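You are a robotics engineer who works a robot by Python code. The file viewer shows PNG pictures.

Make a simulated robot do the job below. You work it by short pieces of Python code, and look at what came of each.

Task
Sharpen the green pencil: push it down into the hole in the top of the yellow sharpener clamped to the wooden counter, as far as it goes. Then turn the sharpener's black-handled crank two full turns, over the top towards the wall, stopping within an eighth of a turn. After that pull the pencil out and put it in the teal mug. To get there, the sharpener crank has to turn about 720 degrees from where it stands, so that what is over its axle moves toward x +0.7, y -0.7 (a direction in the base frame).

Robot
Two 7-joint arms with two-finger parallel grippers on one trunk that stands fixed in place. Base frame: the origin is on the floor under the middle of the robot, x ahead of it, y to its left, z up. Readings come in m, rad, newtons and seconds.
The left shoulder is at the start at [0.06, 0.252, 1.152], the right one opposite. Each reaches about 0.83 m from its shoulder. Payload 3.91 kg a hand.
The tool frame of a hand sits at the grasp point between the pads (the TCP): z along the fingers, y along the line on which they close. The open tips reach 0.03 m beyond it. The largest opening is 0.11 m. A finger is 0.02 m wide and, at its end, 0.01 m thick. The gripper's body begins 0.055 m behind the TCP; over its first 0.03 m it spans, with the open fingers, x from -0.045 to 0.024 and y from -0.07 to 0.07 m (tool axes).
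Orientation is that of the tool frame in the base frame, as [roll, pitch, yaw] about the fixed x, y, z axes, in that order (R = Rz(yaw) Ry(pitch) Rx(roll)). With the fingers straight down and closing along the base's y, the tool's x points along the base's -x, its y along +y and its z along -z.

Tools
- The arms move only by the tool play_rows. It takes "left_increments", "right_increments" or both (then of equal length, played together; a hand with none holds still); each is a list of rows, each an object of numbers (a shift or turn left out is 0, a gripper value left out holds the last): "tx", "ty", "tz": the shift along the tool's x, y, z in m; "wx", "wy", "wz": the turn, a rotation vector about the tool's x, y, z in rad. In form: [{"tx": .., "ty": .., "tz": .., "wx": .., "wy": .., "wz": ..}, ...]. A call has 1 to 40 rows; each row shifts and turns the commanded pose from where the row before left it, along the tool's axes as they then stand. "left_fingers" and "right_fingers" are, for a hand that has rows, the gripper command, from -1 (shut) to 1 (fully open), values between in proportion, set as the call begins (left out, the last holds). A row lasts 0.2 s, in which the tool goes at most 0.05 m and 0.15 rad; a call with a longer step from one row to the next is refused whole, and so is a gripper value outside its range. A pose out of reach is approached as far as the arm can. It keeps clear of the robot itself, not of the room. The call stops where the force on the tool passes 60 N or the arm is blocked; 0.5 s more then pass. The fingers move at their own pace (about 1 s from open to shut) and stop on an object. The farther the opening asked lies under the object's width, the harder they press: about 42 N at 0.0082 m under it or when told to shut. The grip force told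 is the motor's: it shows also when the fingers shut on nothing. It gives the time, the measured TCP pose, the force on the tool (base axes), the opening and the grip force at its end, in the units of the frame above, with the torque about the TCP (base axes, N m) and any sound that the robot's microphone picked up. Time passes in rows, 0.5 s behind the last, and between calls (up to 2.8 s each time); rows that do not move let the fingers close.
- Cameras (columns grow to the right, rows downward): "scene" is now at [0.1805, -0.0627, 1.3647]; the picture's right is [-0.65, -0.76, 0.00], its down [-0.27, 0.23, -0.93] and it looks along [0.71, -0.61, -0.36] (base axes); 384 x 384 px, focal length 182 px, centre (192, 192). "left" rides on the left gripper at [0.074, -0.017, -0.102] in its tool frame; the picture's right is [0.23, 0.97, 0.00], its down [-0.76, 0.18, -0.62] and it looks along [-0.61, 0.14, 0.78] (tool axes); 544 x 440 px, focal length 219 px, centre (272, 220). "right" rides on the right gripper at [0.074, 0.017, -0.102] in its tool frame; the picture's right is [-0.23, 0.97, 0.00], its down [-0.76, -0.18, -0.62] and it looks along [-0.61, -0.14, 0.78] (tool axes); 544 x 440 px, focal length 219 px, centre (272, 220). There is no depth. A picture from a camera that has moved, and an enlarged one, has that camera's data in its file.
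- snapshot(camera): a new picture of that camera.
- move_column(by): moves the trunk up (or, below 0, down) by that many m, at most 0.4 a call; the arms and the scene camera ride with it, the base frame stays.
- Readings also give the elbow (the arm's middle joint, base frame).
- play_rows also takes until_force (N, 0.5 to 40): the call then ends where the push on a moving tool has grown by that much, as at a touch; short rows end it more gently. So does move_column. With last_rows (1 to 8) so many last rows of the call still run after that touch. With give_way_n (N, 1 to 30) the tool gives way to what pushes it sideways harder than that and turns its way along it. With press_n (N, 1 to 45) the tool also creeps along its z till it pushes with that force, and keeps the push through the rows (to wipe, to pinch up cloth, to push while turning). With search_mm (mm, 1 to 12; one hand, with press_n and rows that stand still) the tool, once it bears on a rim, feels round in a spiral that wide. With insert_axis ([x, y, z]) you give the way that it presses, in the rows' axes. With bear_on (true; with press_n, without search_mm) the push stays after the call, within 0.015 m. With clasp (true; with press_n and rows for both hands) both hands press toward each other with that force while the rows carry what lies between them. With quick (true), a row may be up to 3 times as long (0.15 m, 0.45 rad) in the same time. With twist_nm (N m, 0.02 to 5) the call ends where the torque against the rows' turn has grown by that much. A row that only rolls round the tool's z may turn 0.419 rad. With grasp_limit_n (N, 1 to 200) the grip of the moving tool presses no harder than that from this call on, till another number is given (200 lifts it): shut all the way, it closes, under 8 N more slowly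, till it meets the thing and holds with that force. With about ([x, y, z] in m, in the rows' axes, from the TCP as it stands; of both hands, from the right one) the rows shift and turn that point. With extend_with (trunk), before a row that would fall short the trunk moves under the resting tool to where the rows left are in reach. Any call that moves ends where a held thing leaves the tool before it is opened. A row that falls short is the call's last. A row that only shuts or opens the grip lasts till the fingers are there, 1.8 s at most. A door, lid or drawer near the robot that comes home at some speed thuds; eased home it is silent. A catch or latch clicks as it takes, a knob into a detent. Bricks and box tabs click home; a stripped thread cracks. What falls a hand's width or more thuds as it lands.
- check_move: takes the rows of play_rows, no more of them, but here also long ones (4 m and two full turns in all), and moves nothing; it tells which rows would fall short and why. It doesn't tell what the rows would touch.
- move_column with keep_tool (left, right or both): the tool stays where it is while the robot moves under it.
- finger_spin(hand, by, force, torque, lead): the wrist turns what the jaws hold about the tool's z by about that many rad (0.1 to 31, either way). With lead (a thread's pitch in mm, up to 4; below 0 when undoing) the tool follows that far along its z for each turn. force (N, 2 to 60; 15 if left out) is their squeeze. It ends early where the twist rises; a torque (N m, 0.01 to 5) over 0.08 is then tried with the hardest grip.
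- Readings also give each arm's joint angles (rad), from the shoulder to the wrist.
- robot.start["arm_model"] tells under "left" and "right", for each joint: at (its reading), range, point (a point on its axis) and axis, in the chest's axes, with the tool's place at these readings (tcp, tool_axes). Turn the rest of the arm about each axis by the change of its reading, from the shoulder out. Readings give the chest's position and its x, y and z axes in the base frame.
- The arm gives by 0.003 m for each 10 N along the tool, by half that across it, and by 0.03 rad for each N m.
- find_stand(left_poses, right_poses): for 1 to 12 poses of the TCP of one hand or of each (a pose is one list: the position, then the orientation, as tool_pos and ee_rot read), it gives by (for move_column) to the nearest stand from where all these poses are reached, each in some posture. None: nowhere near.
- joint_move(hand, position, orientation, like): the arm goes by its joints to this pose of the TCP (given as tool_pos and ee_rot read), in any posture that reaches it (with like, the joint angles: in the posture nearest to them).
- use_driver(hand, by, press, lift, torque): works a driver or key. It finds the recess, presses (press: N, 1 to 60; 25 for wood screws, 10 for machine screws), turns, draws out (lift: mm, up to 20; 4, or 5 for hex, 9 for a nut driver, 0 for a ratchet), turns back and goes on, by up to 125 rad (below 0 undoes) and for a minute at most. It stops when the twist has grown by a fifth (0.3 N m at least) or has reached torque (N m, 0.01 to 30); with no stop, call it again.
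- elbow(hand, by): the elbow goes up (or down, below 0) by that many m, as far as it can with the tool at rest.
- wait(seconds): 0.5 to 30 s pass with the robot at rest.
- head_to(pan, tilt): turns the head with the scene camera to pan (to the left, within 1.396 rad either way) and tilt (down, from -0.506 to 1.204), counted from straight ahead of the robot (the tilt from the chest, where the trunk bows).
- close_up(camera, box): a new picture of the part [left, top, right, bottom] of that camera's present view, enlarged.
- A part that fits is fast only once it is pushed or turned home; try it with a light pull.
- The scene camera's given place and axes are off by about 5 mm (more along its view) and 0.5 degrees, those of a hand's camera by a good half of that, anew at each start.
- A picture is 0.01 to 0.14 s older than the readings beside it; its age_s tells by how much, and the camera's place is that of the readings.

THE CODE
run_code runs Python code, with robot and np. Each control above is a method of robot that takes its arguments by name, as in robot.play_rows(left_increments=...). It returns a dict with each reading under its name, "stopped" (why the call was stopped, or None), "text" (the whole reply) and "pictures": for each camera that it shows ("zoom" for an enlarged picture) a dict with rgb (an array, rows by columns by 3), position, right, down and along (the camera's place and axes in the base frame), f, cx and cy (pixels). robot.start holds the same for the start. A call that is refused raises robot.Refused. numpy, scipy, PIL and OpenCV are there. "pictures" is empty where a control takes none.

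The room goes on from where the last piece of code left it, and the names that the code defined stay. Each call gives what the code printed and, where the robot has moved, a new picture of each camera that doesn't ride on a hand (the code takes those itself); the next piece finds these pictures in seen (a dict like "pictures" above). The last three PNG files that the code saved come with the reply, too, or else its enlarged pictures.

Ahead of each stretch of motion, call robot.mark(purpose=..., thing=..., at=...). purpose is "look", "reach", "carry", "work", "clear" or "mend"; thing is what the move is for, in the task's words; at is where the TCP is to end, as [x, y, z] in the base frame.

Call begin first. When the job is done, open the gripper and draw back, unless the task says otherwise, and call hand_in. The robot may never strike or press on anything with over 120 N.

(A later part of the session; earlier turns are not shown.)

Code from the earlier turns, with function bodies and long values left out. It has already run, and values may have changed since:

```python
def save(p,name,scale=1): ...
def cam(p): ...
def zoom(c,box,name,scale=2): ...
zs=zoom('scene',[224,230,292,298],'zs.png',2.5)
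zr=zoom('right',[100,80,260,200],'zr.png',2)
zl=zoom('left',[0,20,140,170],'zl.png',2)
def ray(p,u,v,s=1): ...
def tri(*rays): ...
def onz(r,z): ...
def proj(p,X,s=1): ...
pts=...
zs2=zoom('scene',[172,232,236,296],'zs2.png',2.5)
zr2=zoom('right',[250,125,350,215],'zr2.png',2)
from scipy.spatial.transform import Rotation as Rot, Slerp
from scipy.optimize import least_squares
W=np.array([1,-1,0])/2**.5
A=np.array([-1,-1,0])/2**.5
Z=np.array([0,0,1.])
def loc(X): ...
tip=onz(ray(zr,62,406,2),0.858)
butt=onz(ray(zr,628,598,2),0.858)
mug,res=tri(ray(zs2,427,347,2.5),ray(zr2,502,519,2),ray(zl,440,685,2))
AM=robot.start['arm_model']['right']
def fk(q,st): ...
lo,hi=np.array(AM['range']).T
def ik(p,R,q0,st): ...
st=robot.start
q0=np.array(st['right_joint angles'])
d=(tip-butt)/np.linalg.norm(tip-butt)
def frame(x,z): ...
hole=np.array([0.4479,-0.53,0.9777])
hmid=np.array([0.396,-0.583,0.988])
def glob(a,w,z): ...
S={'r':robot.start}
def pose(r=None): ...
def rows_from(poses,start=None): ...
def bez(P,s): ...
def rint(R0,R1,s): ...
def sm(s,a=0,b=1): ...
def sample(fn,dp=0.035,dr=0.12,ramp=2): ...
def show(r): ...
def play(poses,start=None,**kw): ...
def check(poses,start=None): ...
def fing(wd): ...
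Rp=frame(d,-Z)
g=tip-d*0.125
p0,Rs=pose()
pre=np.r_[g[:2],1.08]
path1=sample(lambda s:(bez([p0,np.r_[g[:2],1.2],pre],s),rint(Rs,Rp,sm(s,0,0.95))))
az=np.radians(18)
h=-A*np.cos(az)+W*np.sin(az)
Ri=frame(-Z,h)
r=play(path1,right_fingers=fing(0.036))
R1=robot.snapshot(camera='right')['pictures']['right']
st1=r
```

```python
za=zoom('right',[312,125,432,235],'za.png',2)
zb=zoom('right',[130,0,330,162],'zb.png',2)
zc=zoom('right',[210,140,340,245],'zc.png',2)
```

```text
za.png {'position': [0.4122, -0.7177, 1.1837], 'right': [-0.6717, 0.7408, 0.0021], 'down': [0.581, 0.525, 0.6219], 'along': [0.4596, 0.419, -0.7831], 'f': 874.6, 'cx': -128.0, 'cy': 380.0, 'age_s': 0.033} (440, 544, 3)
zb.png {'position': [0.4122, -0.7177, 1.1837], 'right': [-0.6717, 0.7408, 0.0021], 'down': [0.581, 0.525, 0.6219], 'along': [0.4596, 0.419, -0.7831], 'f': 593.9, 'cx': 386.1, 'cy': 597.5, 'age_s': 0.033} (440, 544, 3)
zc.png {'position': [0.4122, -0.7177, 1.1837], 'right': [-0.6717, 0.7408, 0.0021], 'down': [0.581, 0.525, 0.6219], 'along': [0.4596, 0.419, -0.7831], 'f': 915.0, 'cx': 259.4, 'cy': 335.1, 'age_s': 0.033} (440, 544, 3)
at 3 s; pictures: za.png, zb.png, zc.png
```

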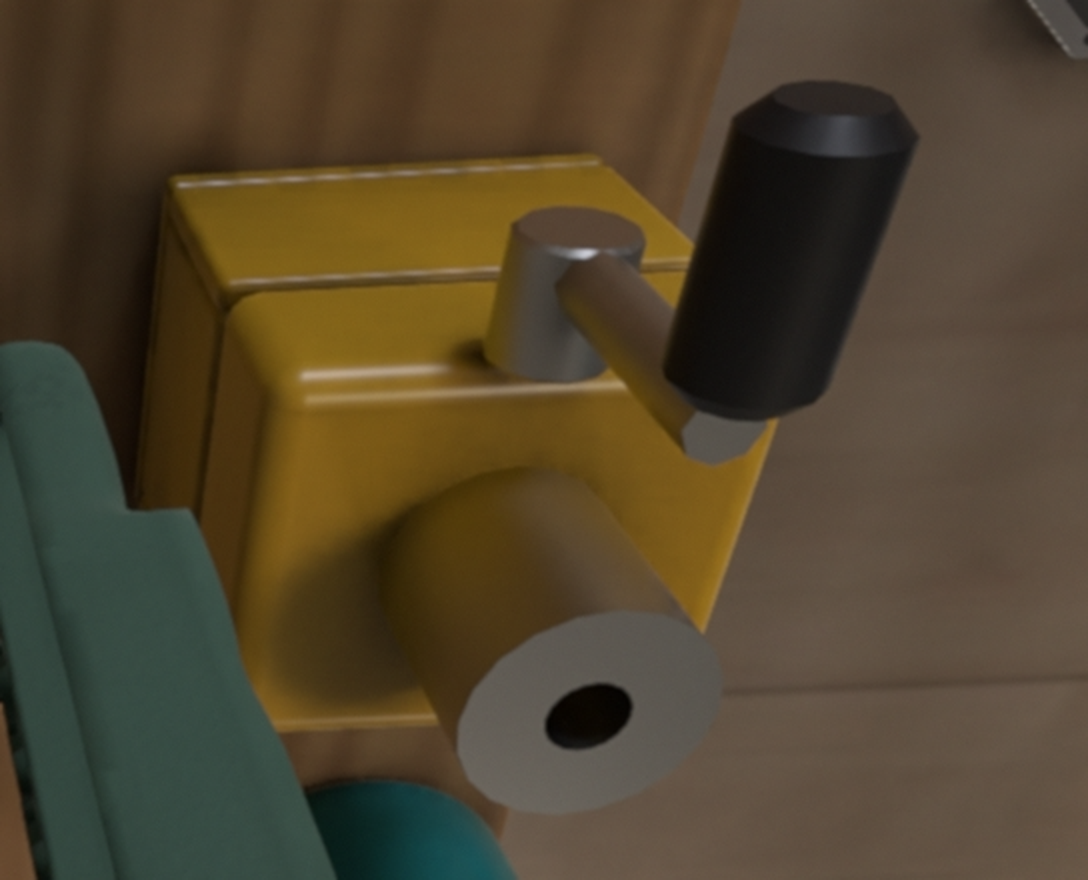

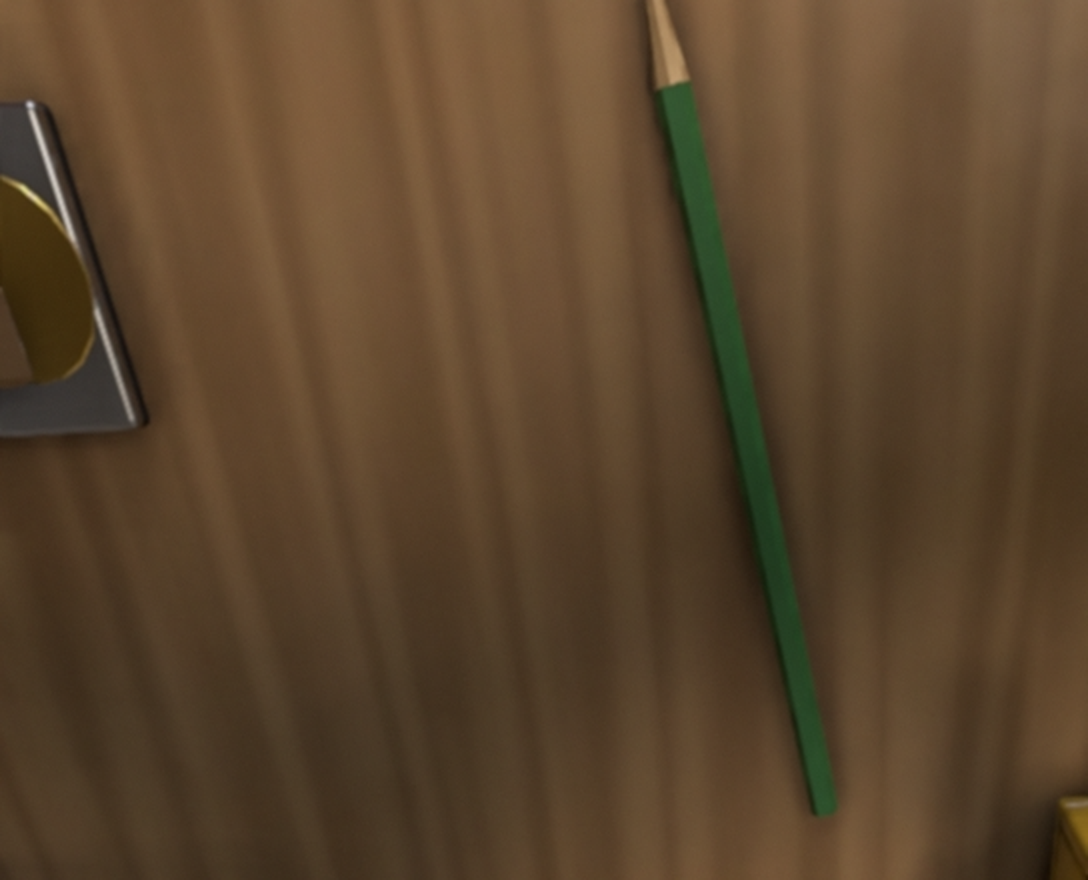

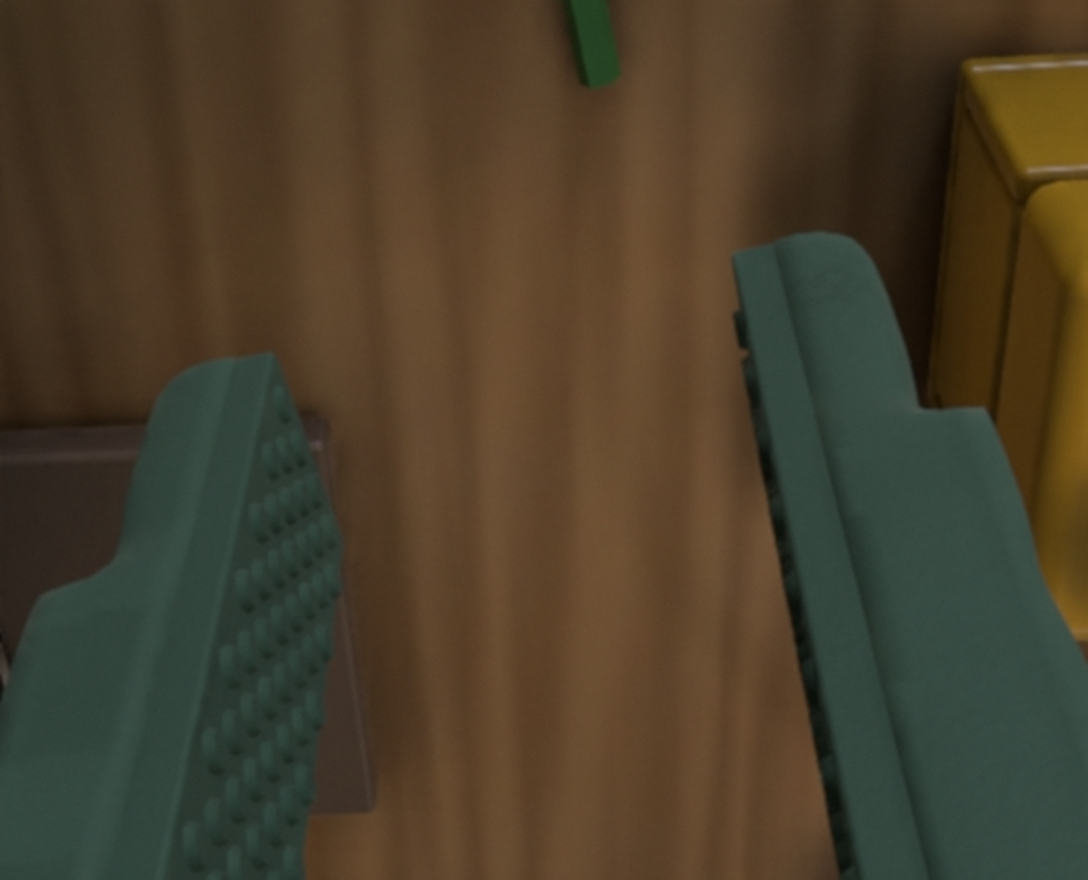

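```python
OBS=[]  # name, camname, pic, u,v, sigma(px in pic)
def ob(n,c,p,u,v,s,sig=1.0): OBS.append((n,c,p,u/s,v/s,sig))
for k,(a,b) in pts.items():
    if k in('hstart','hend','hub_end'): continue
    sg=0.5 if k in('hole',) else (1 if k in ('tip','cone','armtop') else 2)
    ob(k,'scene',zs,*a,2.5,sg); ob(k,'right',zr,*b,2,sg)
ob('hole','right',za,589,716,2,0.5); ob('armtop','right',za,724,432,2,1.5); ob('baseFR','right',za,598,155,2,2)
ob('cone','right',zb,673,86,2,1); ob('staplerL','right',zb,140,424,2,2); ob('staplerR','right',zb,38,103,2,2)
ob('butt','right',zb,825,812,2,1); ob('butt','right',zr,628,598,2,1)
ob('hend','right',za,833,98,2,1); ob('hend','right',zr,366,340,2,1.5); ob('hend','scene',zs,703,194,2.5,1.5)
ob('hub_end','right',za,578,229,2,1); ob('hub_end','right',zr,597,355,2,1.5); ob('hub_end','scene',zs,523,361,2.5,3)
ob('baseFL','left',zl,328,310,2,2); ob('baseFR','left',zl,112,96,2,2)
ob('mug','scene',zs2,427,347,2.5,2); ob('mug','right',zr2,502,519,2,2); ob('mug','left',zl,440,685,2,2)
def cproj(p,X,e):
    M=np.array([p['right'],p['down'],p['along']]); v=M@(X-np.array(p['position']))
    v=Rot.from_rotvec(e[3:]).apply(v-e[:3]); return np.array([p['cx']+p['f']*v[0]/v[2],p['cy']+p['f']*v[1]/v[2]])
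def cray(p,u,v,s,e):
    M=np.array([p['right'],p['down'],p['along']]); dd=np.array([(u/s-p['cx'])/p['f'],(v/s-p['cy'])/p['f'],1])
    dd=M.T@Rot.from_rotvec(-e[3:]).apply(dd); return np.array(p['position'])+M.T@e[:3],dd/np.linalg.norm(dd)
KNOWN=[]; PRI=[]
def bundle(verbose=True):
    names=sorted({o[0] for o in OBS}); cams=['scene','right','left']
    X0=[tri(*[ray(o[2],o[3],o[4]) for o in OBS if o[0]==n])[0] for n in names]
    sg=np.r_[[.004,.004,.006],[.006]*3,[.0025]*3,[.004]*3,[.0025]*3,[.004]*3]
    def f(x):
        E=dict(zip(cams,x[:18].reshape(3,6))); X=dict(zip(names,x[18:].reshape(-1,3)))
        r=[x[:18]/sg]
        for n,c,p,u,v,s in OBS: r.append((cproj(p,X[n],E[c])-[u,v])/s)
        for P,c,p,u,v,s in KNOWN: r.append((cproj(p,P,E[c])-[u,v])/s)
        for fn in PRI: r.append(np.atleast_1d(fn(X)))
        return np.concatenate(r)
    s=least_squares(f,np.r_[np.zeros(18),np.ravel(X0)],loss='soft_l1',x_scale=0.01); x=s.x
    E=dict(zip(cams,x[:18].reshape(3,6))); X=dict(zip(names,x[18:].reshape(-1,3)))
    sd=np.sqrt(np.diag(np.linalg.inv(s.jac.T@s.jac)))[18:].reshape(-1,3)
    if verbose:
        for c in cams: print(c,E[c])
        for n,q in zip(names,sd): print(n,X[n],loc(X[n]),q,[np.round(cproj(o[2],X[n],E[o[1]])-o[3:5],1).tolist() for o in OBS if o[0]==n])
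        for P,c,p,u,v,s_ in KNOWN: print('known',cproj(p,P,E[c])-[u,v])
    return E,X
E,X=bundle()
p1,Rr1=pose(st1)
print(proj(zc,p1+Rr1@[0.01,-0.0179,0.03],2),proj(zc,p1+Rr1@[0.01,0.0179,0.03],2),'seen (273,353) (733,255)')
print(2*cproj(zc,p1+Rr1@[0.01,-0.0179,0.03],E['right']),2*cproj(zc,p1+Rr1@[0.01,0.0179,0.03],E['right']))
print(Rr1.T@(np.array(zc['position'])-p1))
```

```text
scene [ 0.0055 -0.0019  0.0006 -0.0007 -0.0017 -0.0047]
right [-0.0014 -0.0015 -0.0004 -0.0009  0.0013 -0.0013]
left [ 0.0005  0.0003  0.0004  0.0002 -0.001   0.0002]
armtop [ 0.4069 -0.5649  0.9938] [0.1117 0.6872 0.9938] [0.0015 0.001  0.0026] [[0.6, -0.4], [0.4, -0.2], [-0.3, 0.0]]
baseFL [ 0.4385 -0.4776  0.8599] [0.0276 0.6477 0.8599] [0.0019 0.0018 0.004 ] [[-0.3, 0.1], [0.2, 1.2], [0.1, -2.0]]
baseFR [ 0.3901 -0.526   0.8606] [0.0961 0.6478 0.8606] [0.0016 0.0013 0.0031] [[-0.2, 0.6], [-2.3, -1.3], [-0.2, 0.9], [-0.1, 0.8]]
butt [ 0.4912 -0.6277  0.8615] [0.0965 0.7912 0.8615] [0.0012 0.0011 0.0034] [[0.1, -0.2], [0.1, 0.3]]
cone [ 0.4055 -0.7512  0.8628] [0.2444 0.8179 0.8628] [0.0016 0.0018 0.0035] [[-0.0, 0.0], [0.2, 0.4], [0.2, -0.2]]
hend [ 0.379  -0.5929  0.9936] [0.1513 0.6872 0.9936] [0.0016 0.0012 0.0026] [[0.1, -0.2], [0.1, 0.3], [-0.9, -0.1]]
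hole [ 0.4425 -0.5291  0.9837] [0.0613 0.687  0.9837] [0.0013 0.0009 0.0025] [[0.1, -0.0], [-0.0, -0.2], [-0.1, 0.1]]
hub_end [ 0.403  -0.5681  0.9426] [0.1167 0.6867 0.9426] [0.0015 0.0011 0.0028] [[0.2, -0.2], [0.0, 1.2], [-1.1, 1.8]]
mug [ 0.5302 -0.4065  0.9549] [-0.0875  0.6623  0.9549] [0.0019 0.0011 0.0032] [[-0.1, -0.7], [-0.3, -0.8], [0.3, 0.8]]
staplerL [ 0.5311 -0.8061  0.8601] [0.1945 0.9455 0.8601] [0.0016 0.0022 0.0044] [[-0.2, -0.2], [0.4, 0.8], [0.4, -0.6]]
staplerR [ 0.493  -0.844   0.8609] [0.2482 0.9454 0.8609] [0.0017 0.0027 0.0047] [[1.1, 0.6], [-0.6, -0.5], [-0.4, 0.9]]
tip [ 0.3939 -0.7668  0.8635] [0.2637 0.8207 0.8635] [0.0018 0.0033 0.0045] [[-0.5, 0.0], [-0.3, -0.2]]
[263.7438 330.8232] [699.4061 237.3669] seen (273,353) (733,255)
[283.6782 351.8734] [718.5306 258.7048]
[ 0.0747  0.0181 -0.1033]
at 3 s; pictures: none, as the robot has not moved
```

```python
d=X['cone']-X['butt']; d[2]=0; d/=np.linalg.norm(d)
g=X['butt']+d*0.048; Rp=frame(d,-Z)
p0,Rs=pose(); pe=np.r_[g[:2],0.897]
robot.mark(purpose='reach',thing='green pencil',at=[float(g[0]),float(g[1]),0.888])
path=sample(lambda s:(bez([p0,np.r_[g[:2],1.0],pe],s),rint(Rs,Rp,sm(s,0,0.6))),dp=0.03)
r=play(path)
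rows=[{'tz':0.0015}]*11+[{'tz':-0.0006}]
r=robot.play_rows(right_increments=rows,until_force=2.5,last_rows=1); S['r']=r; show(r); print(r['text'])
R2=robot.snapshot(camera='right')['pictures']['right']; save(R2,'r2.png',2)
zd=zoom('right',[210,120,340,225],'zd.png',2)
```

```text
t 5.4 stopped None pos [ 0.463  -0.667   0.8989] loc [0.1442 0.799  0.8989] rot [3.139, 0.006, -2.176] 
 F [1.0, -0.9, -0.5] Floc [-0.0707  1.3435 -0.5   ] T [0.03, 0.0, -0.02] grip 0.0358 0.0 
 q [-0.644, 1.962, 0.532, 1.061, 2.053, -1.173, -1.279] elbow [0.198, -0.555, 1.1939] chest [0.0419, -0.0001, 1.1599]
 err [-0.0008  0.0001  0.0019] [ 0.0064 -0.0013  0.0017]
t 7.5 stopped None pos [ 0.4622 -0.6668  0.8903] loc [0.1447 0.7983 0.8903] rot [3.139, 0.006, -2.176] 
 F [0.0, -0.1, 0.3] Floc [0.0707 0.0707 0.3   ] T [0.01, 0.03, -0.03] grip 0.0358 0.2 
 q [-0.668, 1.965, 0.536, 1.056, 2.061, -1.155, -1.283] elbow [0.1986, -0.5541, 1.1905] chest [0.0419, -0.0, 1.1599]
time_s: 7.5
left_tool_pos: [0.3646, -0.0225, 1.3188]
left_ee_rot: [3.141, 0.0, -3.141]
left_contact_force: [0.9, 0.6, -0.3]
left_wrist_torque: [0.0, 0.0, -0.02]
left_grip_width: 0.11
left_grasp_force: 0.1
left_joint angles: [2.677, 0.07, -1.272, 1.311, 2.187, -2.005, 1.487]
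left_elbow: [0.319, 0.2477, 1.3681]
right_tool_pos: [0.4622, -0.6668, 0.8903]
right_ee_rot: [3.139, 0.006, -2.176]
right_contact_force: [0.0, -0.1, 0.3]
right_wrist_torque: [0.01, 0.03, -0.03]
right_grip_width: 0.0358
right_grasp_force: 0.2
right_joint angles: [-0.668, 1.965, 0.536, 1.056, 2.061, -1.155, -1.283]
right_elbow: [0.1986, -0.5541, 1.1905]
right joints allow a turn about the tool's z of: [4.538, -1.745]
a touch in row 7; it went on from row 12
trunk travel left (down, up): [-0.414, 0.1]
chest position: [0.0419, -0.0, 1.1599]
chest axes: [[0.9037, 0.0, -0.4281], [0.0, 1.0, 0.0], [0.4281, 0.0, 0.9037]]
head pan, tilt: [-0.709, 0.367]
zd.png {'position': [0.407, -0.7178, 0.9927], 'right': [-0.671, 0.7414, 0.0041], 'down': [0.5802, 0.5215, 0.6256], 'along': [0.4617, 0.4222, -0.7802], 'f': 915.0, 'cx': 259.4, 'cy': 418.8, 'age_s': 0.048} (440, 544, 3)
at 8 s; pictures: scene, r2.png, zd.png
```

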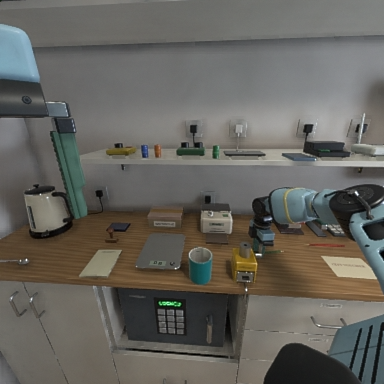

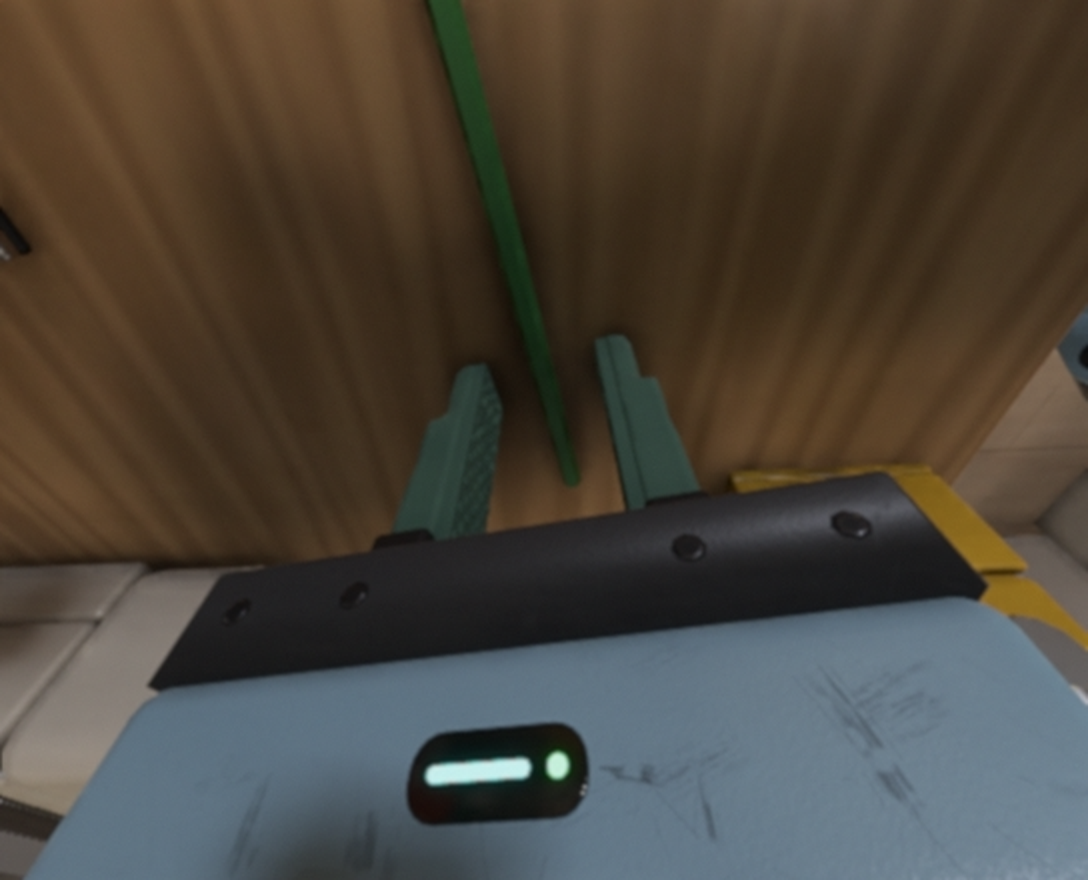

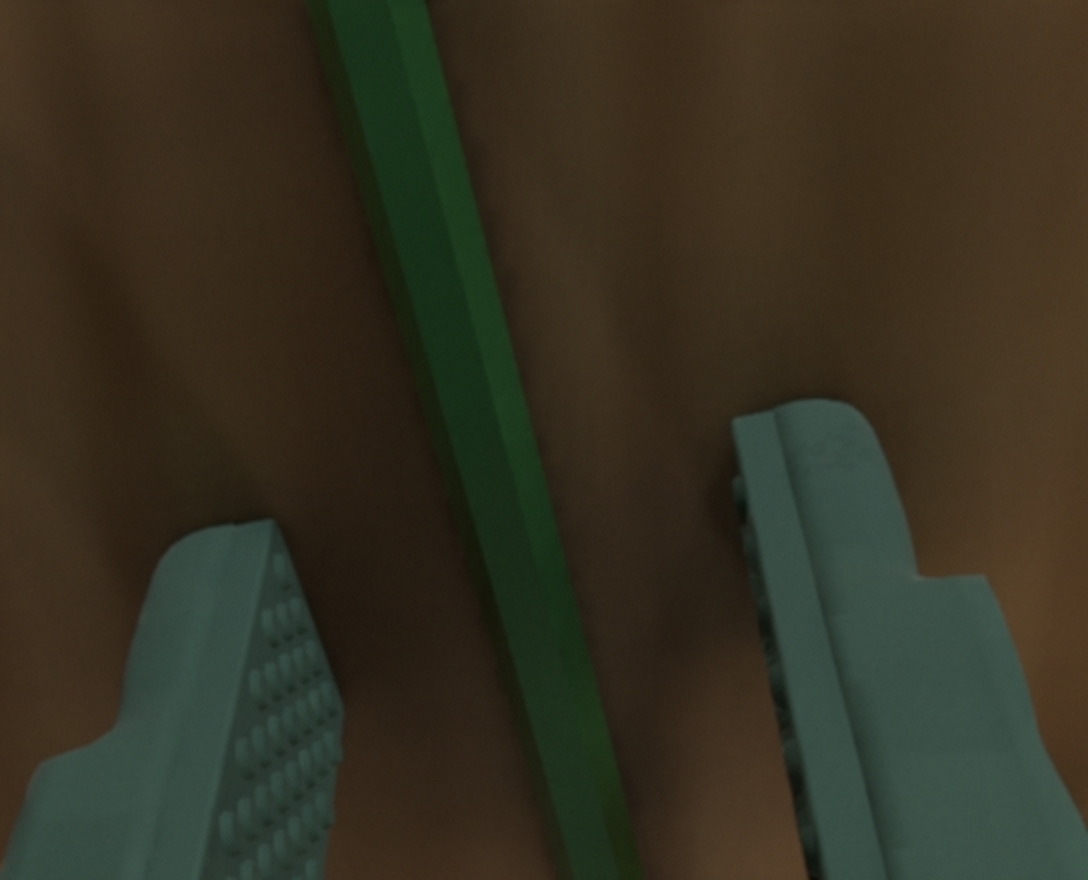

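```python
st2=S['r']
r=robot.play_rows(right_increments=[{}],right_fingers=-1,grasp_limit_n=35); S['r']=r; show(r)
R3=robot.snapshot(camera='right')['pictures']['right']; save(R3,'r3.png',2); st3=r
ze=zoom('right',[215,150,335,250],'ze.png',2)
```

```text
t 8.9 stopped None pos [ 0.4622 -0.6669  0.8903] loc [0.1447 0.7984 0.8903] rot [3.139, 0.006, -2.176] 
 F [1.0, 0.3, 0.2] Floc [-0.9192  0.495   0.2   ] T [0.01, 0.02, 0.03] grip 0.0057 37.2 
 q [-0.668, 1.963, 0.536, 1.056, 2.059, -1.155, -1.283] elbow [0.1986, -0.5541, 1.1905] chest [0.0419, -0.0, 1.1599]
ze.png {'position': [0.4069, -0.7178, 0.9927], 'right': [-0.6709, 0.7415, 0.0041], 'down': [0.5803, 0.5215, 0.6256], 'along': [0.4617, 0.4222, -0.7802], 'f': 962.1, 'cx': 258.8, 'cy': 308.0, 'age_s': 0.044} (440, 544, 3)
at 9 s; pictures: scene, r3.png, ze.png
```

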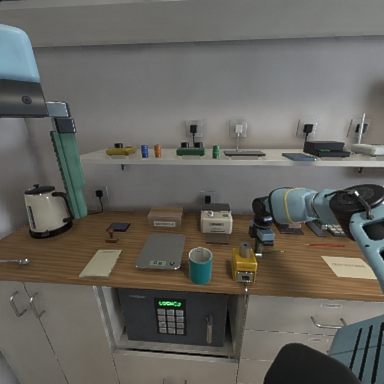

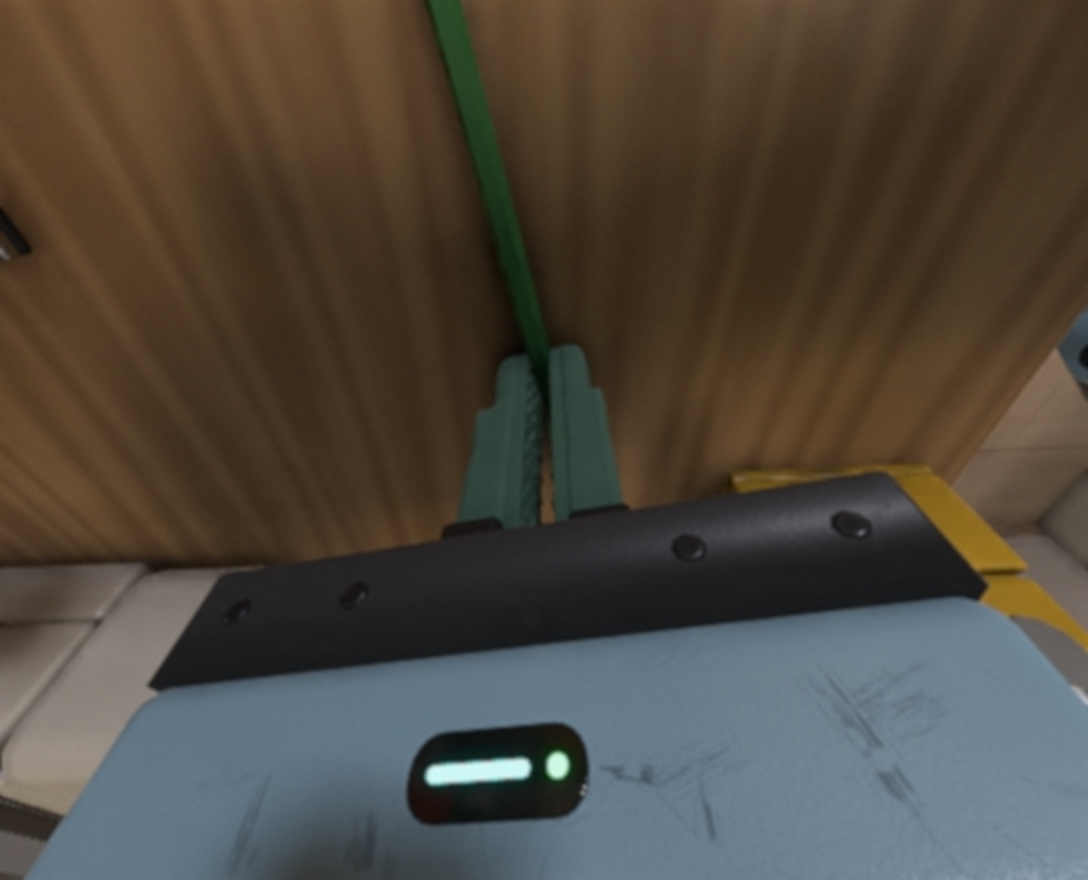

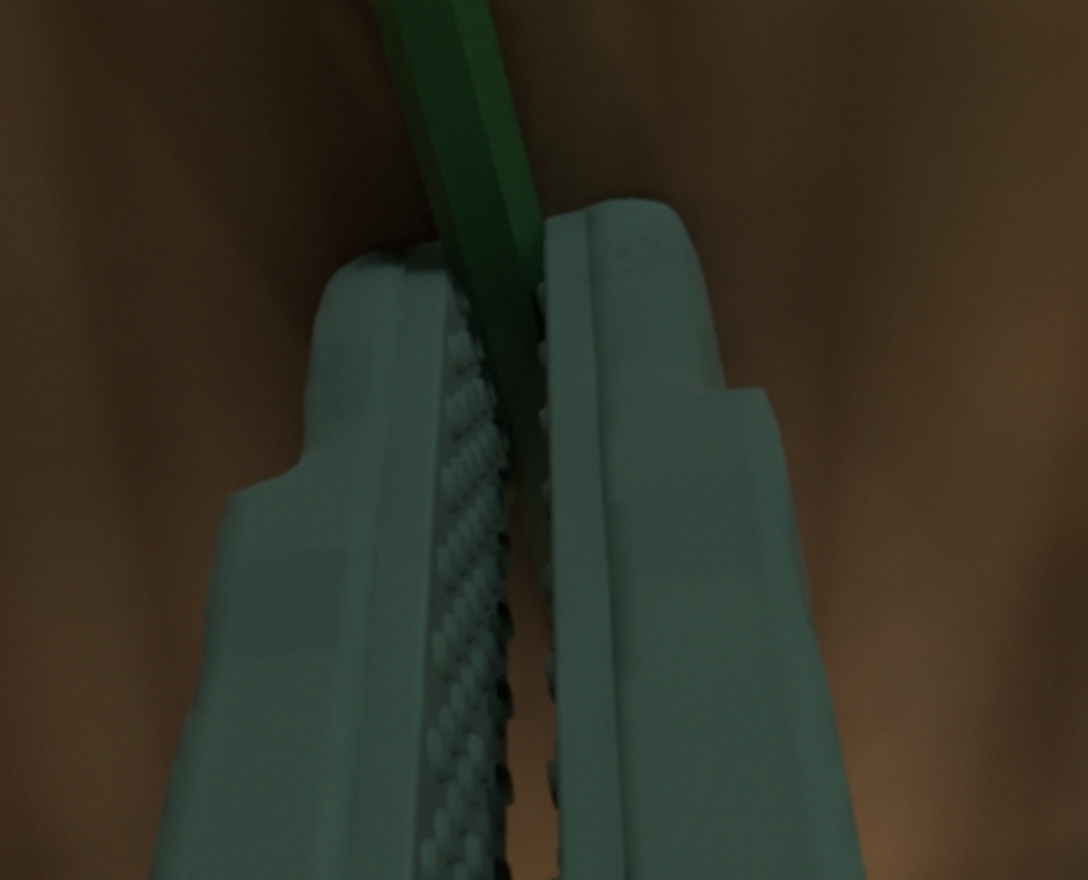

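```python
ob('butt','right',R2,572,483,2,1)
PRI[:]=[lambda X:[(X[k][2]-0.8635)/0.0008 for k in('butt','cone','tip')]]
E,X=bundle()
p3,Rg=pose(st3)
ax=X['cone']-X['butt']; ax[2]=0; ax/=np.linalg.norm(ax)
tipw=X['butt']+ax*((X['tip']-X['butt'])@ax); tipw[2]=0.8635
tipT=Rg.T@(tipw-p3); axT=Rg.T@ax; buttT=Rg.T@(np.r_[X['butt'][:2],0.8635]-p3)
print('tipT',tipT,'axT',axT,'buttT',buttT)
hole=X['hole'].copy()
def align(R,aT,target):
    a=R@aT; v=np.cross(a,target); return Rot.from_rotvec(v/np.linalg.norm(v)*np.arcsin(np.linalg.norm(v))).as_matrix()@R
Ri=align(frame(-Z,h),axT,-Z)
pend=hole+Z*0.012-Ri@tipT
def segd(P,a,b):
    t=np.clip((P-a)@(b-a)/((b-a)@(b-a)),0,1); return np.linalg.norm(P-(a+t[:,None]*(b-a)),axis=1)
def boxd(P,lo_,hi_):
    L=np.c_[P@A,P@W,P[:,2]]; return np.linalg.norm(np.maximum(0,np.maximum(lo_-L,L-hi_)),axis=1)
def grid(xs,ys,zs_): return np.array([[x,y,z] for x in xs for y in ys for z in zs_])
body=grid(np.linspace(-.045,.024,6),np.linspace(-.07,.07,11),np.linspace(-.055,-.12,5))
camb=np.array([0.085,0.019,-0.112])+grid(*[np.linspace(-.028,.028,4)]*3)
def clear(P):
    return min(segd(P,X['armtop'],X['hend']).min()-0.01,segd(P,hole,hole-Z*0.04).min()-0.016,boxd(P,np.array([.027,.647,.86]),np.array([.096,.727,.948])).min())
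fn=lambda s:(bez([p3,p3+Z*0.17,pend+Z*0.04+W*0.06+A*0.03,pend],s),rint(Rg,Ri,sm(s,0.12,0.97)))
path=sample(fn,dp=0.03,dr=0.125)
for p,R in path:
    pen=p+np.linspace(buttT,tipT,20)@R.T
    print(loc(p),'tip',loc(pen[-1]),round(clear(pen),3),round(clear(p+body@R.T),3),round(clear(p+camb@R.T),3))
check(path+[(pend-Z*0.07,Ri)])
```

```text
scene [ 0.0057 -0.0018  0.0017 -0.0015 -0.0013 -0.0055]
right [-0.0016 -0.0015  0.0004  0.0009  0.0013 -0.0018]
left [ 0.0002  0.0006  0.0005  0.0008 -0.0009  0.0007]
armtop [ 0.4077 -0.565   0.994 ] [0.1113 0.6878 0.994 ] [0.0012 0.0011 0.0011] [[0.6, -0.3], [0.4, -0.1], [-0.2, 0.0]]
baseFL [ 0.4395 -0.4779  0.8602] [0.0272 0.6487 0.8602] [0.0017 0.0018 0.003 ] [[-0.4, 0.1], [0.2, 1.1], [0.1, -1.9]]
baseFR [ 0.3911 -0.526   0.8612] [0.0954 0.6485 0.8612] [0.0012 0.0013 0.0015] [[-0.2, 0.5], [-2.2, -1.5], [-0.2, 0.8], [-0.1, 1.0]]
butt [ 0.4917 -0.6275  0.8634] [0.096  0.7914 0.8634] [0.001  0.001  0.0007] [[0.3, 0.4], [-0.3, 0.6], [0.1, -1.0]]
cone [ 0.4063 -0.7505  0.8636] [0.2434 0.818  0.8636] [0.0013 0.0015 0.0007] [[-0.2, -0.0], [0.5, 0.3], [0.1, -0.4]]
hend [ 0.3798 -0.5929  0.9938] [0.1507 0.6878 0.9938] [0.0013 0.0012 0.0011] [[0.1, -0.2], [0.1, 0.5], [-1.1, -0.0]]
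hole [ 0.4432 -0.5293  0.984 ] [0.0609 0.6876 0.984 ] [0.001  0.0009 0.001 ] [[0.2, 0.0], [-0.0, -0.3], [-0.1, 0.2]]
hub_end [ 0.4039 -0.5682  0.943 ] [0.1162 0.6873 0.943 ] [0.0012 0.0012 0.0012] [[0.2, -0.2], [0.0, 1.2], [-1.2, 1.7]]
mug [ 0.5311 -0.4069  0.955 ] [-0.0878  0.6633  0.955 ] [0.0017 0.001  0.0023] [[-0.2, -0.6], [-0.3, -0.8], [0.1, 0.7]]
staplerL [ 0.5313 -0.8051  0.8613] [0.1936 0.945  0.8613] [0.0016 0.0018 0.0025] [[0.1, -0.3], [0.5, 0.5], [0.2, -0.5]]
staplerR [ 0.4933 -0.8427  0.8623] [0.247  0.9447 0.8623] [0.0016 0.0021 0.0026] [[1.3, 0.4], [-0.4, -0.7], [-0.5, 1.0]]
tip [ 0.3949 -0.7668  0.8635] [0.263  0.8215 0.8635] [0.0015 0.0019 0.0008] [[-0.5, 0.1], [-0.3, -0.1]]
tipT [ 0.1207 -0.0016  0.0261] axT [ 1.      0.0016 -0.006 ] buttT [-0.049  -0.0019  0.0271]
[0.1447 0.7983 0.9   ] tip [0.263  0.8215 0.8732] 0.064 0.019 0.086
[0.1445 0.7978 0.9194] tip [0.2627 0.8209 0.8926] 0.064 0.023 0.085
[0.1435 0.7959 0.9484] tip [0.2618 0.819  0.9216] 0.062 0.023 0.09
[0.1419 0.7925 0.9773] tip [0.2596 0.8149 0.9473] 0.059 0.038 0.101
[0.1395 0.7874 1.0058] tip [0.2547 0.8076 0.9663] 0.066 0.062 0.114
[0.1366 0.7814 1.0299] tip [0.2469 0.7988 0.9773] 0.082 0.079 0.123
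[0.1339 0.7758 1.0476] tip [0.2378 0.7906 0.9825] 0.085 0.089 0.128
[0.1312 0.7703 1.0621] tip [0.2272 0.7827 0.9853] 0.083 0.096 0.129
[0.1285 0.7647 1.0743] tip [0.2151 0.7751 0.9869] 0.079 0.1 0.128
[0.1257 0.7589 1.0849] tip [0.2018 0.7677 0.9881] 0.073 0.104 0.124
[0.1228 0.7529 1.0942] tip [0.1872 0.7605 0.9892] 0.066 0.106 0.117
[0.1198 0.7466 1.1024] tip [0.1716 0.7535 0.9906] 0.057 0.108 0.107
[0.1165 0.7399 1.1096] tip [0.1551 0.7463 0.9925] 0.049 0.109 0.093
[0.1129 0.7326 1.1157] tip [0.1377 0.7391 0.995 ] 0.041 0.109 0.079
[0.1089 0.7243 1.1208] tip [0.1195 0.7313 0.998 ] 0.034 0.108 0.065
[0.1041 0.7145 1.1243] tip [0.1005 0.7224 1.0012] 0.027 0.106 0.05
[0.0974 0.7009 1.1253] tip [0.0796 0.7101 1.0035] 0.019 0.1 0.033
[0.0896 0.6853 1.1209] tip [0.0649 0.6953 1.0003] 0.003 0.093 0.022
[0.0858 0.6776 1.1165] tip [0.0609 0.6876 0.996 ] -0.004 0.088 0.023
every row is in reach
at 9 s; pictures: scene
```

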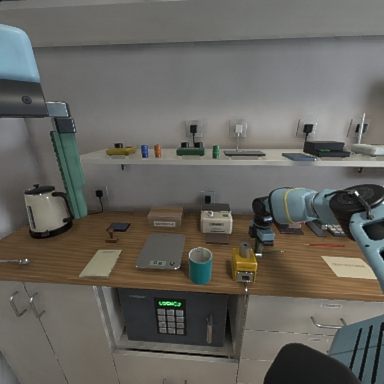

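```python
for uv in [(430,0),(510,250),(572,483)]:
    P=onz(cray(R2,*uv,2,E['right']),0.8635); print(Rg.T@(P-p3))
print(Rg.T@(np.array(R3['position'])-p3))
tipT=np.array([0.1207,-0.0008,0.0261]); axT=np.array([1,0,-0.006])
Ri=align(frame(-Z,h),axT,-Z); pend=hole+Z*0.010-Ri@tipT
fn=lambda s:(bez([p3,p3+Z*0.18,pend+Z*0.055+W*0.05+A*0.025,pend],s),rint(Rg,Ri,sm(s,0.12,0.97)))
path=sample(fn,dp=0.03,dr=0.125)
robot.mark(purpose='carry',thing='green pencil',at=[float(v) for v in pend])
r=play(path); st4=r
R4=robot.snapshot(camera='right')['pictures']['right']; save(R4,'r4.png',2)
zf=zoom('scene',[200,165,310,275],'zf.png',2.5)
zg=zoom('scene',[222,215,272,265],'zg.png',2.5)
```

```text
[ 0.094  -0.0042  0.0262]
[ 0.0427 -0.0017  0.0265]
[-0.05   -0.0022  0.0271]
[ 0.0727  0.0168 -0.1028]
t 13.1 stopped None pos [ 0.4187 -0.5405  1.1144] loc [0.0861 0.6783 1.1144] rot [-1.041, 1.565, -0.568] 
 F [-0.5, -0.6, -0.4] Floc [ 0.7778  0.0707 -0.4   ] T [-0.02, 0.0, 0.02] grip 0.0057 36.9 
 q [0.216, 0.791, 0.946, 1.901, 1.953, -1.052, -0.77] elbow [0.0286, -0.5056, 0.9374] chest [0.042, -0.0, 1.1596]
 err [-0.0002  0.0002 -0.0001] [-0.0059  0.0005  0.0017]
zf.png {'position': [0.1807, -0.0627, 1.3644], 'right': [-0.6504, -0.7596, 0.0], 'down': [-0.2724, 0.2333, -0.9335], 'along': [0.7091, -0.6071, -0.3587], 'f': 633.7, 'cx': -27.9, 'cy': 94.3, 'age_s': 0.041} (384, 384, 3)
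zg.png {'position': [0.1807, -0.0627, 1.3644], 'right': [-0.6504, -0.7596, 0.0], 'down': [-0.2724, 0.2333, -0.9335], 'along': [0.7091, -0.6071, -0.3587], 'f': 1394.0, 'cx': -230.4, 'cy': -176.6, 'age_s': 0.041} (384, 384, 3)
at 13 s; pictures: scene, r4.png, zf.png, zg.png
```

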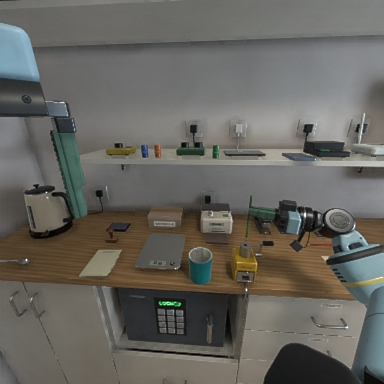

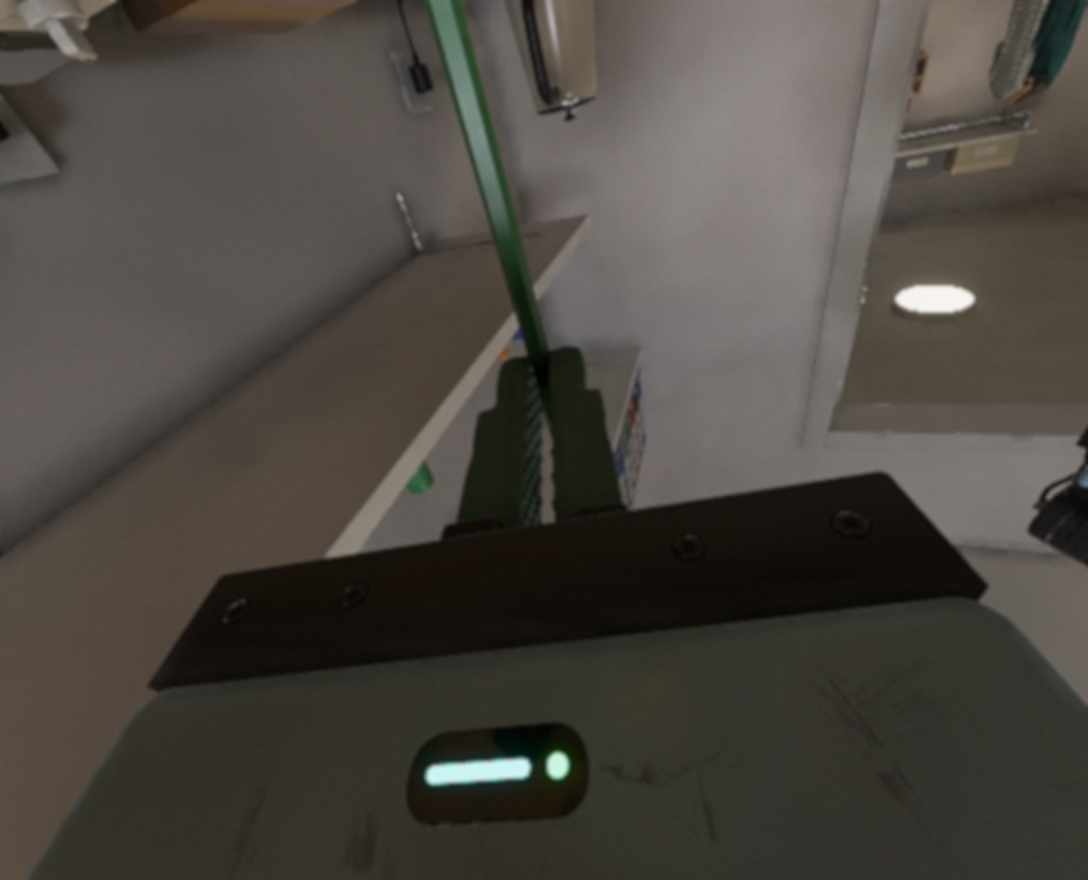

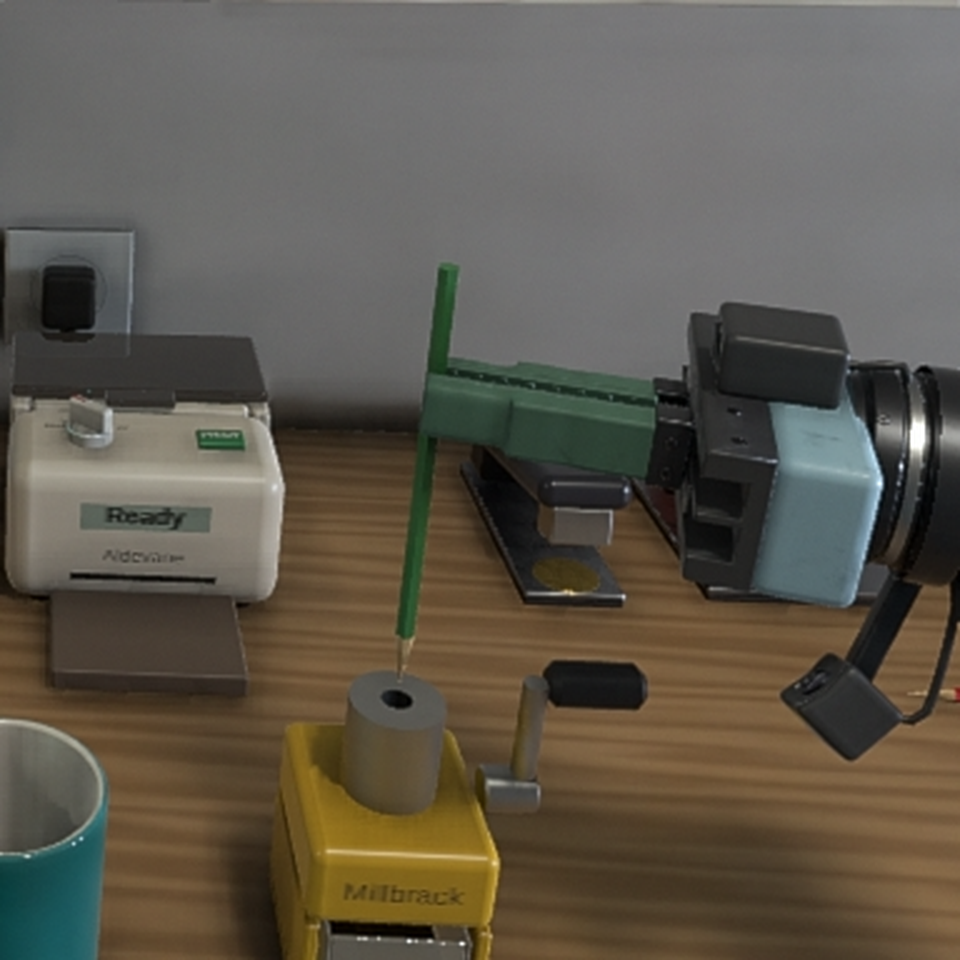

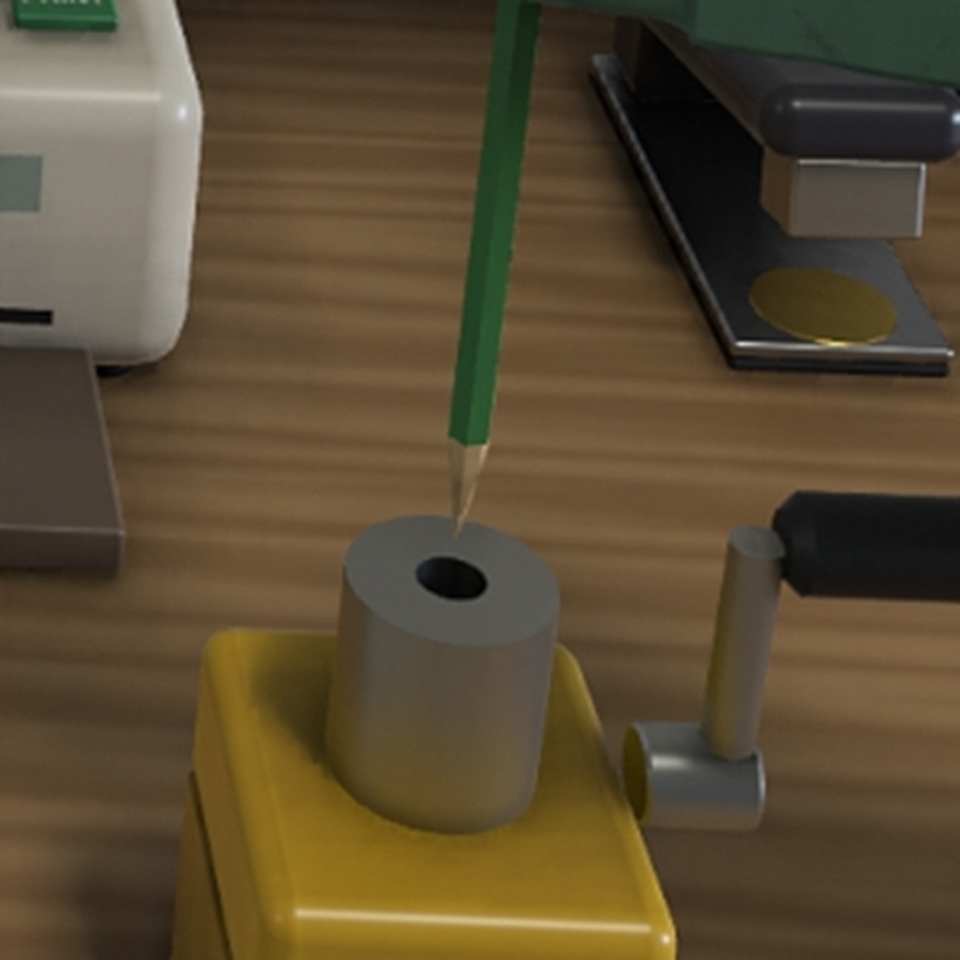

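```python
p4,R4t=pose(st4)
for n,P in [('hole',hole),('tip',p4+R4t@tipT),('cone',p4+R4t@(tipT-axT*0.02)),('up',hole+Z*0.10)]:
    print(n,2.5*cproj(zg,P,E['scene']))
print('butt',2.5*cproj(zf,p4+R4t@(tipT-axT*0.17),E['scene']), 2.5*cproj(zf,hole+Z*0.18,E['scene']))
print(loc(st4['right_elbow']))
```

```text
hole [451.6404 576.935 ]
tip [460.3083 529.511 ]
cone [471.7906 431.7604]
up [513.3468  68.2932]
butt [450.162  261.5883] [450.5714 260.4839]
[0.3373 0.3777 0.9374]
at 13 s; pictures: none, as the robot has not moved
```

```python
p0,Rs=pose()
dn=Rs.T@(-Z)
def row(v): return dict(zip(('tx','ty','tz'),map(float,v)))
robot.mark(purpose='work',thing='green pencil into the sharpener hole',at=[float(p0[0]),float(p0[1]),float(p0[2]-0.05)])
r=robot.play_rows(right_increments=[row(dn*0.004)]*9+[row(dn*0.0015)]*26,until_force=5); S['r']=r; show(r); st5=r
print('depth',hole[2]-(pose()[0][2]-0.1207))
print([l for l in r['text'].split('\n') if not l.startswith(('left_','right_'))])
R5=robot.snapshot(camera='right')['pictures']['right']; save(R5,'r5.png',2)
zf5=zoom('scene',[200,165,310,275],'zf.png',2.5)
```

```text
t 18.0 stopped stopped in row 22 (right hand): the force on the tool changed by as much as was asked; the commanded pose now lies on the row's line, as far along as the tool got pos [ 0.4194 -0.5396  1.0638] loc [0.085  0.6781 1.0638] rot [-1.132, 1.564, -0.658] 
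 F [0.1, 0.7, 0.1] Floc [-0.5657 -0.4243  0.1   ] T [0.0, 0.01, 0.02] grip 0.0057 37.2 
 q [0.202, 0.696, 0.902, 1.868, 1.957, -1.065, -0.904] elbow [0.0226, -0.4854, 0.9147] chest [0.0418, 0.0001, 1.1599]
depth 0.04086936070882752
['time_s: 18.0', "right joints allow a turn about the tool's z of: [4.538, -2.094]", 'trunk travel left (down, up): [-0.414, 0.1]', 'chest position: [0.0418, 0.0001, 1.1599]', 'chest axes: [[0.9038, 0.0, -0.4279], [0.0, 1.0, -0.0001], [0.4279, 0.0001, 0.9038]]', 'head pan, tilt: [-0.709, 0.367]', "stopped in row 22 (right hand): the force on the tool changed by as much as was asked; the commanded pose now lies on the row's line, as far along as the tool got"]
zf.png {'position': [0.1803, -0.0626, 1.3648], 'right': [-0.6504, -0.7596, 0.0], 'down': [-0.2723, 0.2332, -0.9335], 'along': [0.7091, -0.6072, -0.3585], 'f': 633.7, 'cx': -27.9, 'cy': 94.3, 'age_s': 0.048} (384, 384, 3)
at 18 s; pictures: scene, r5.png, zf.png
```

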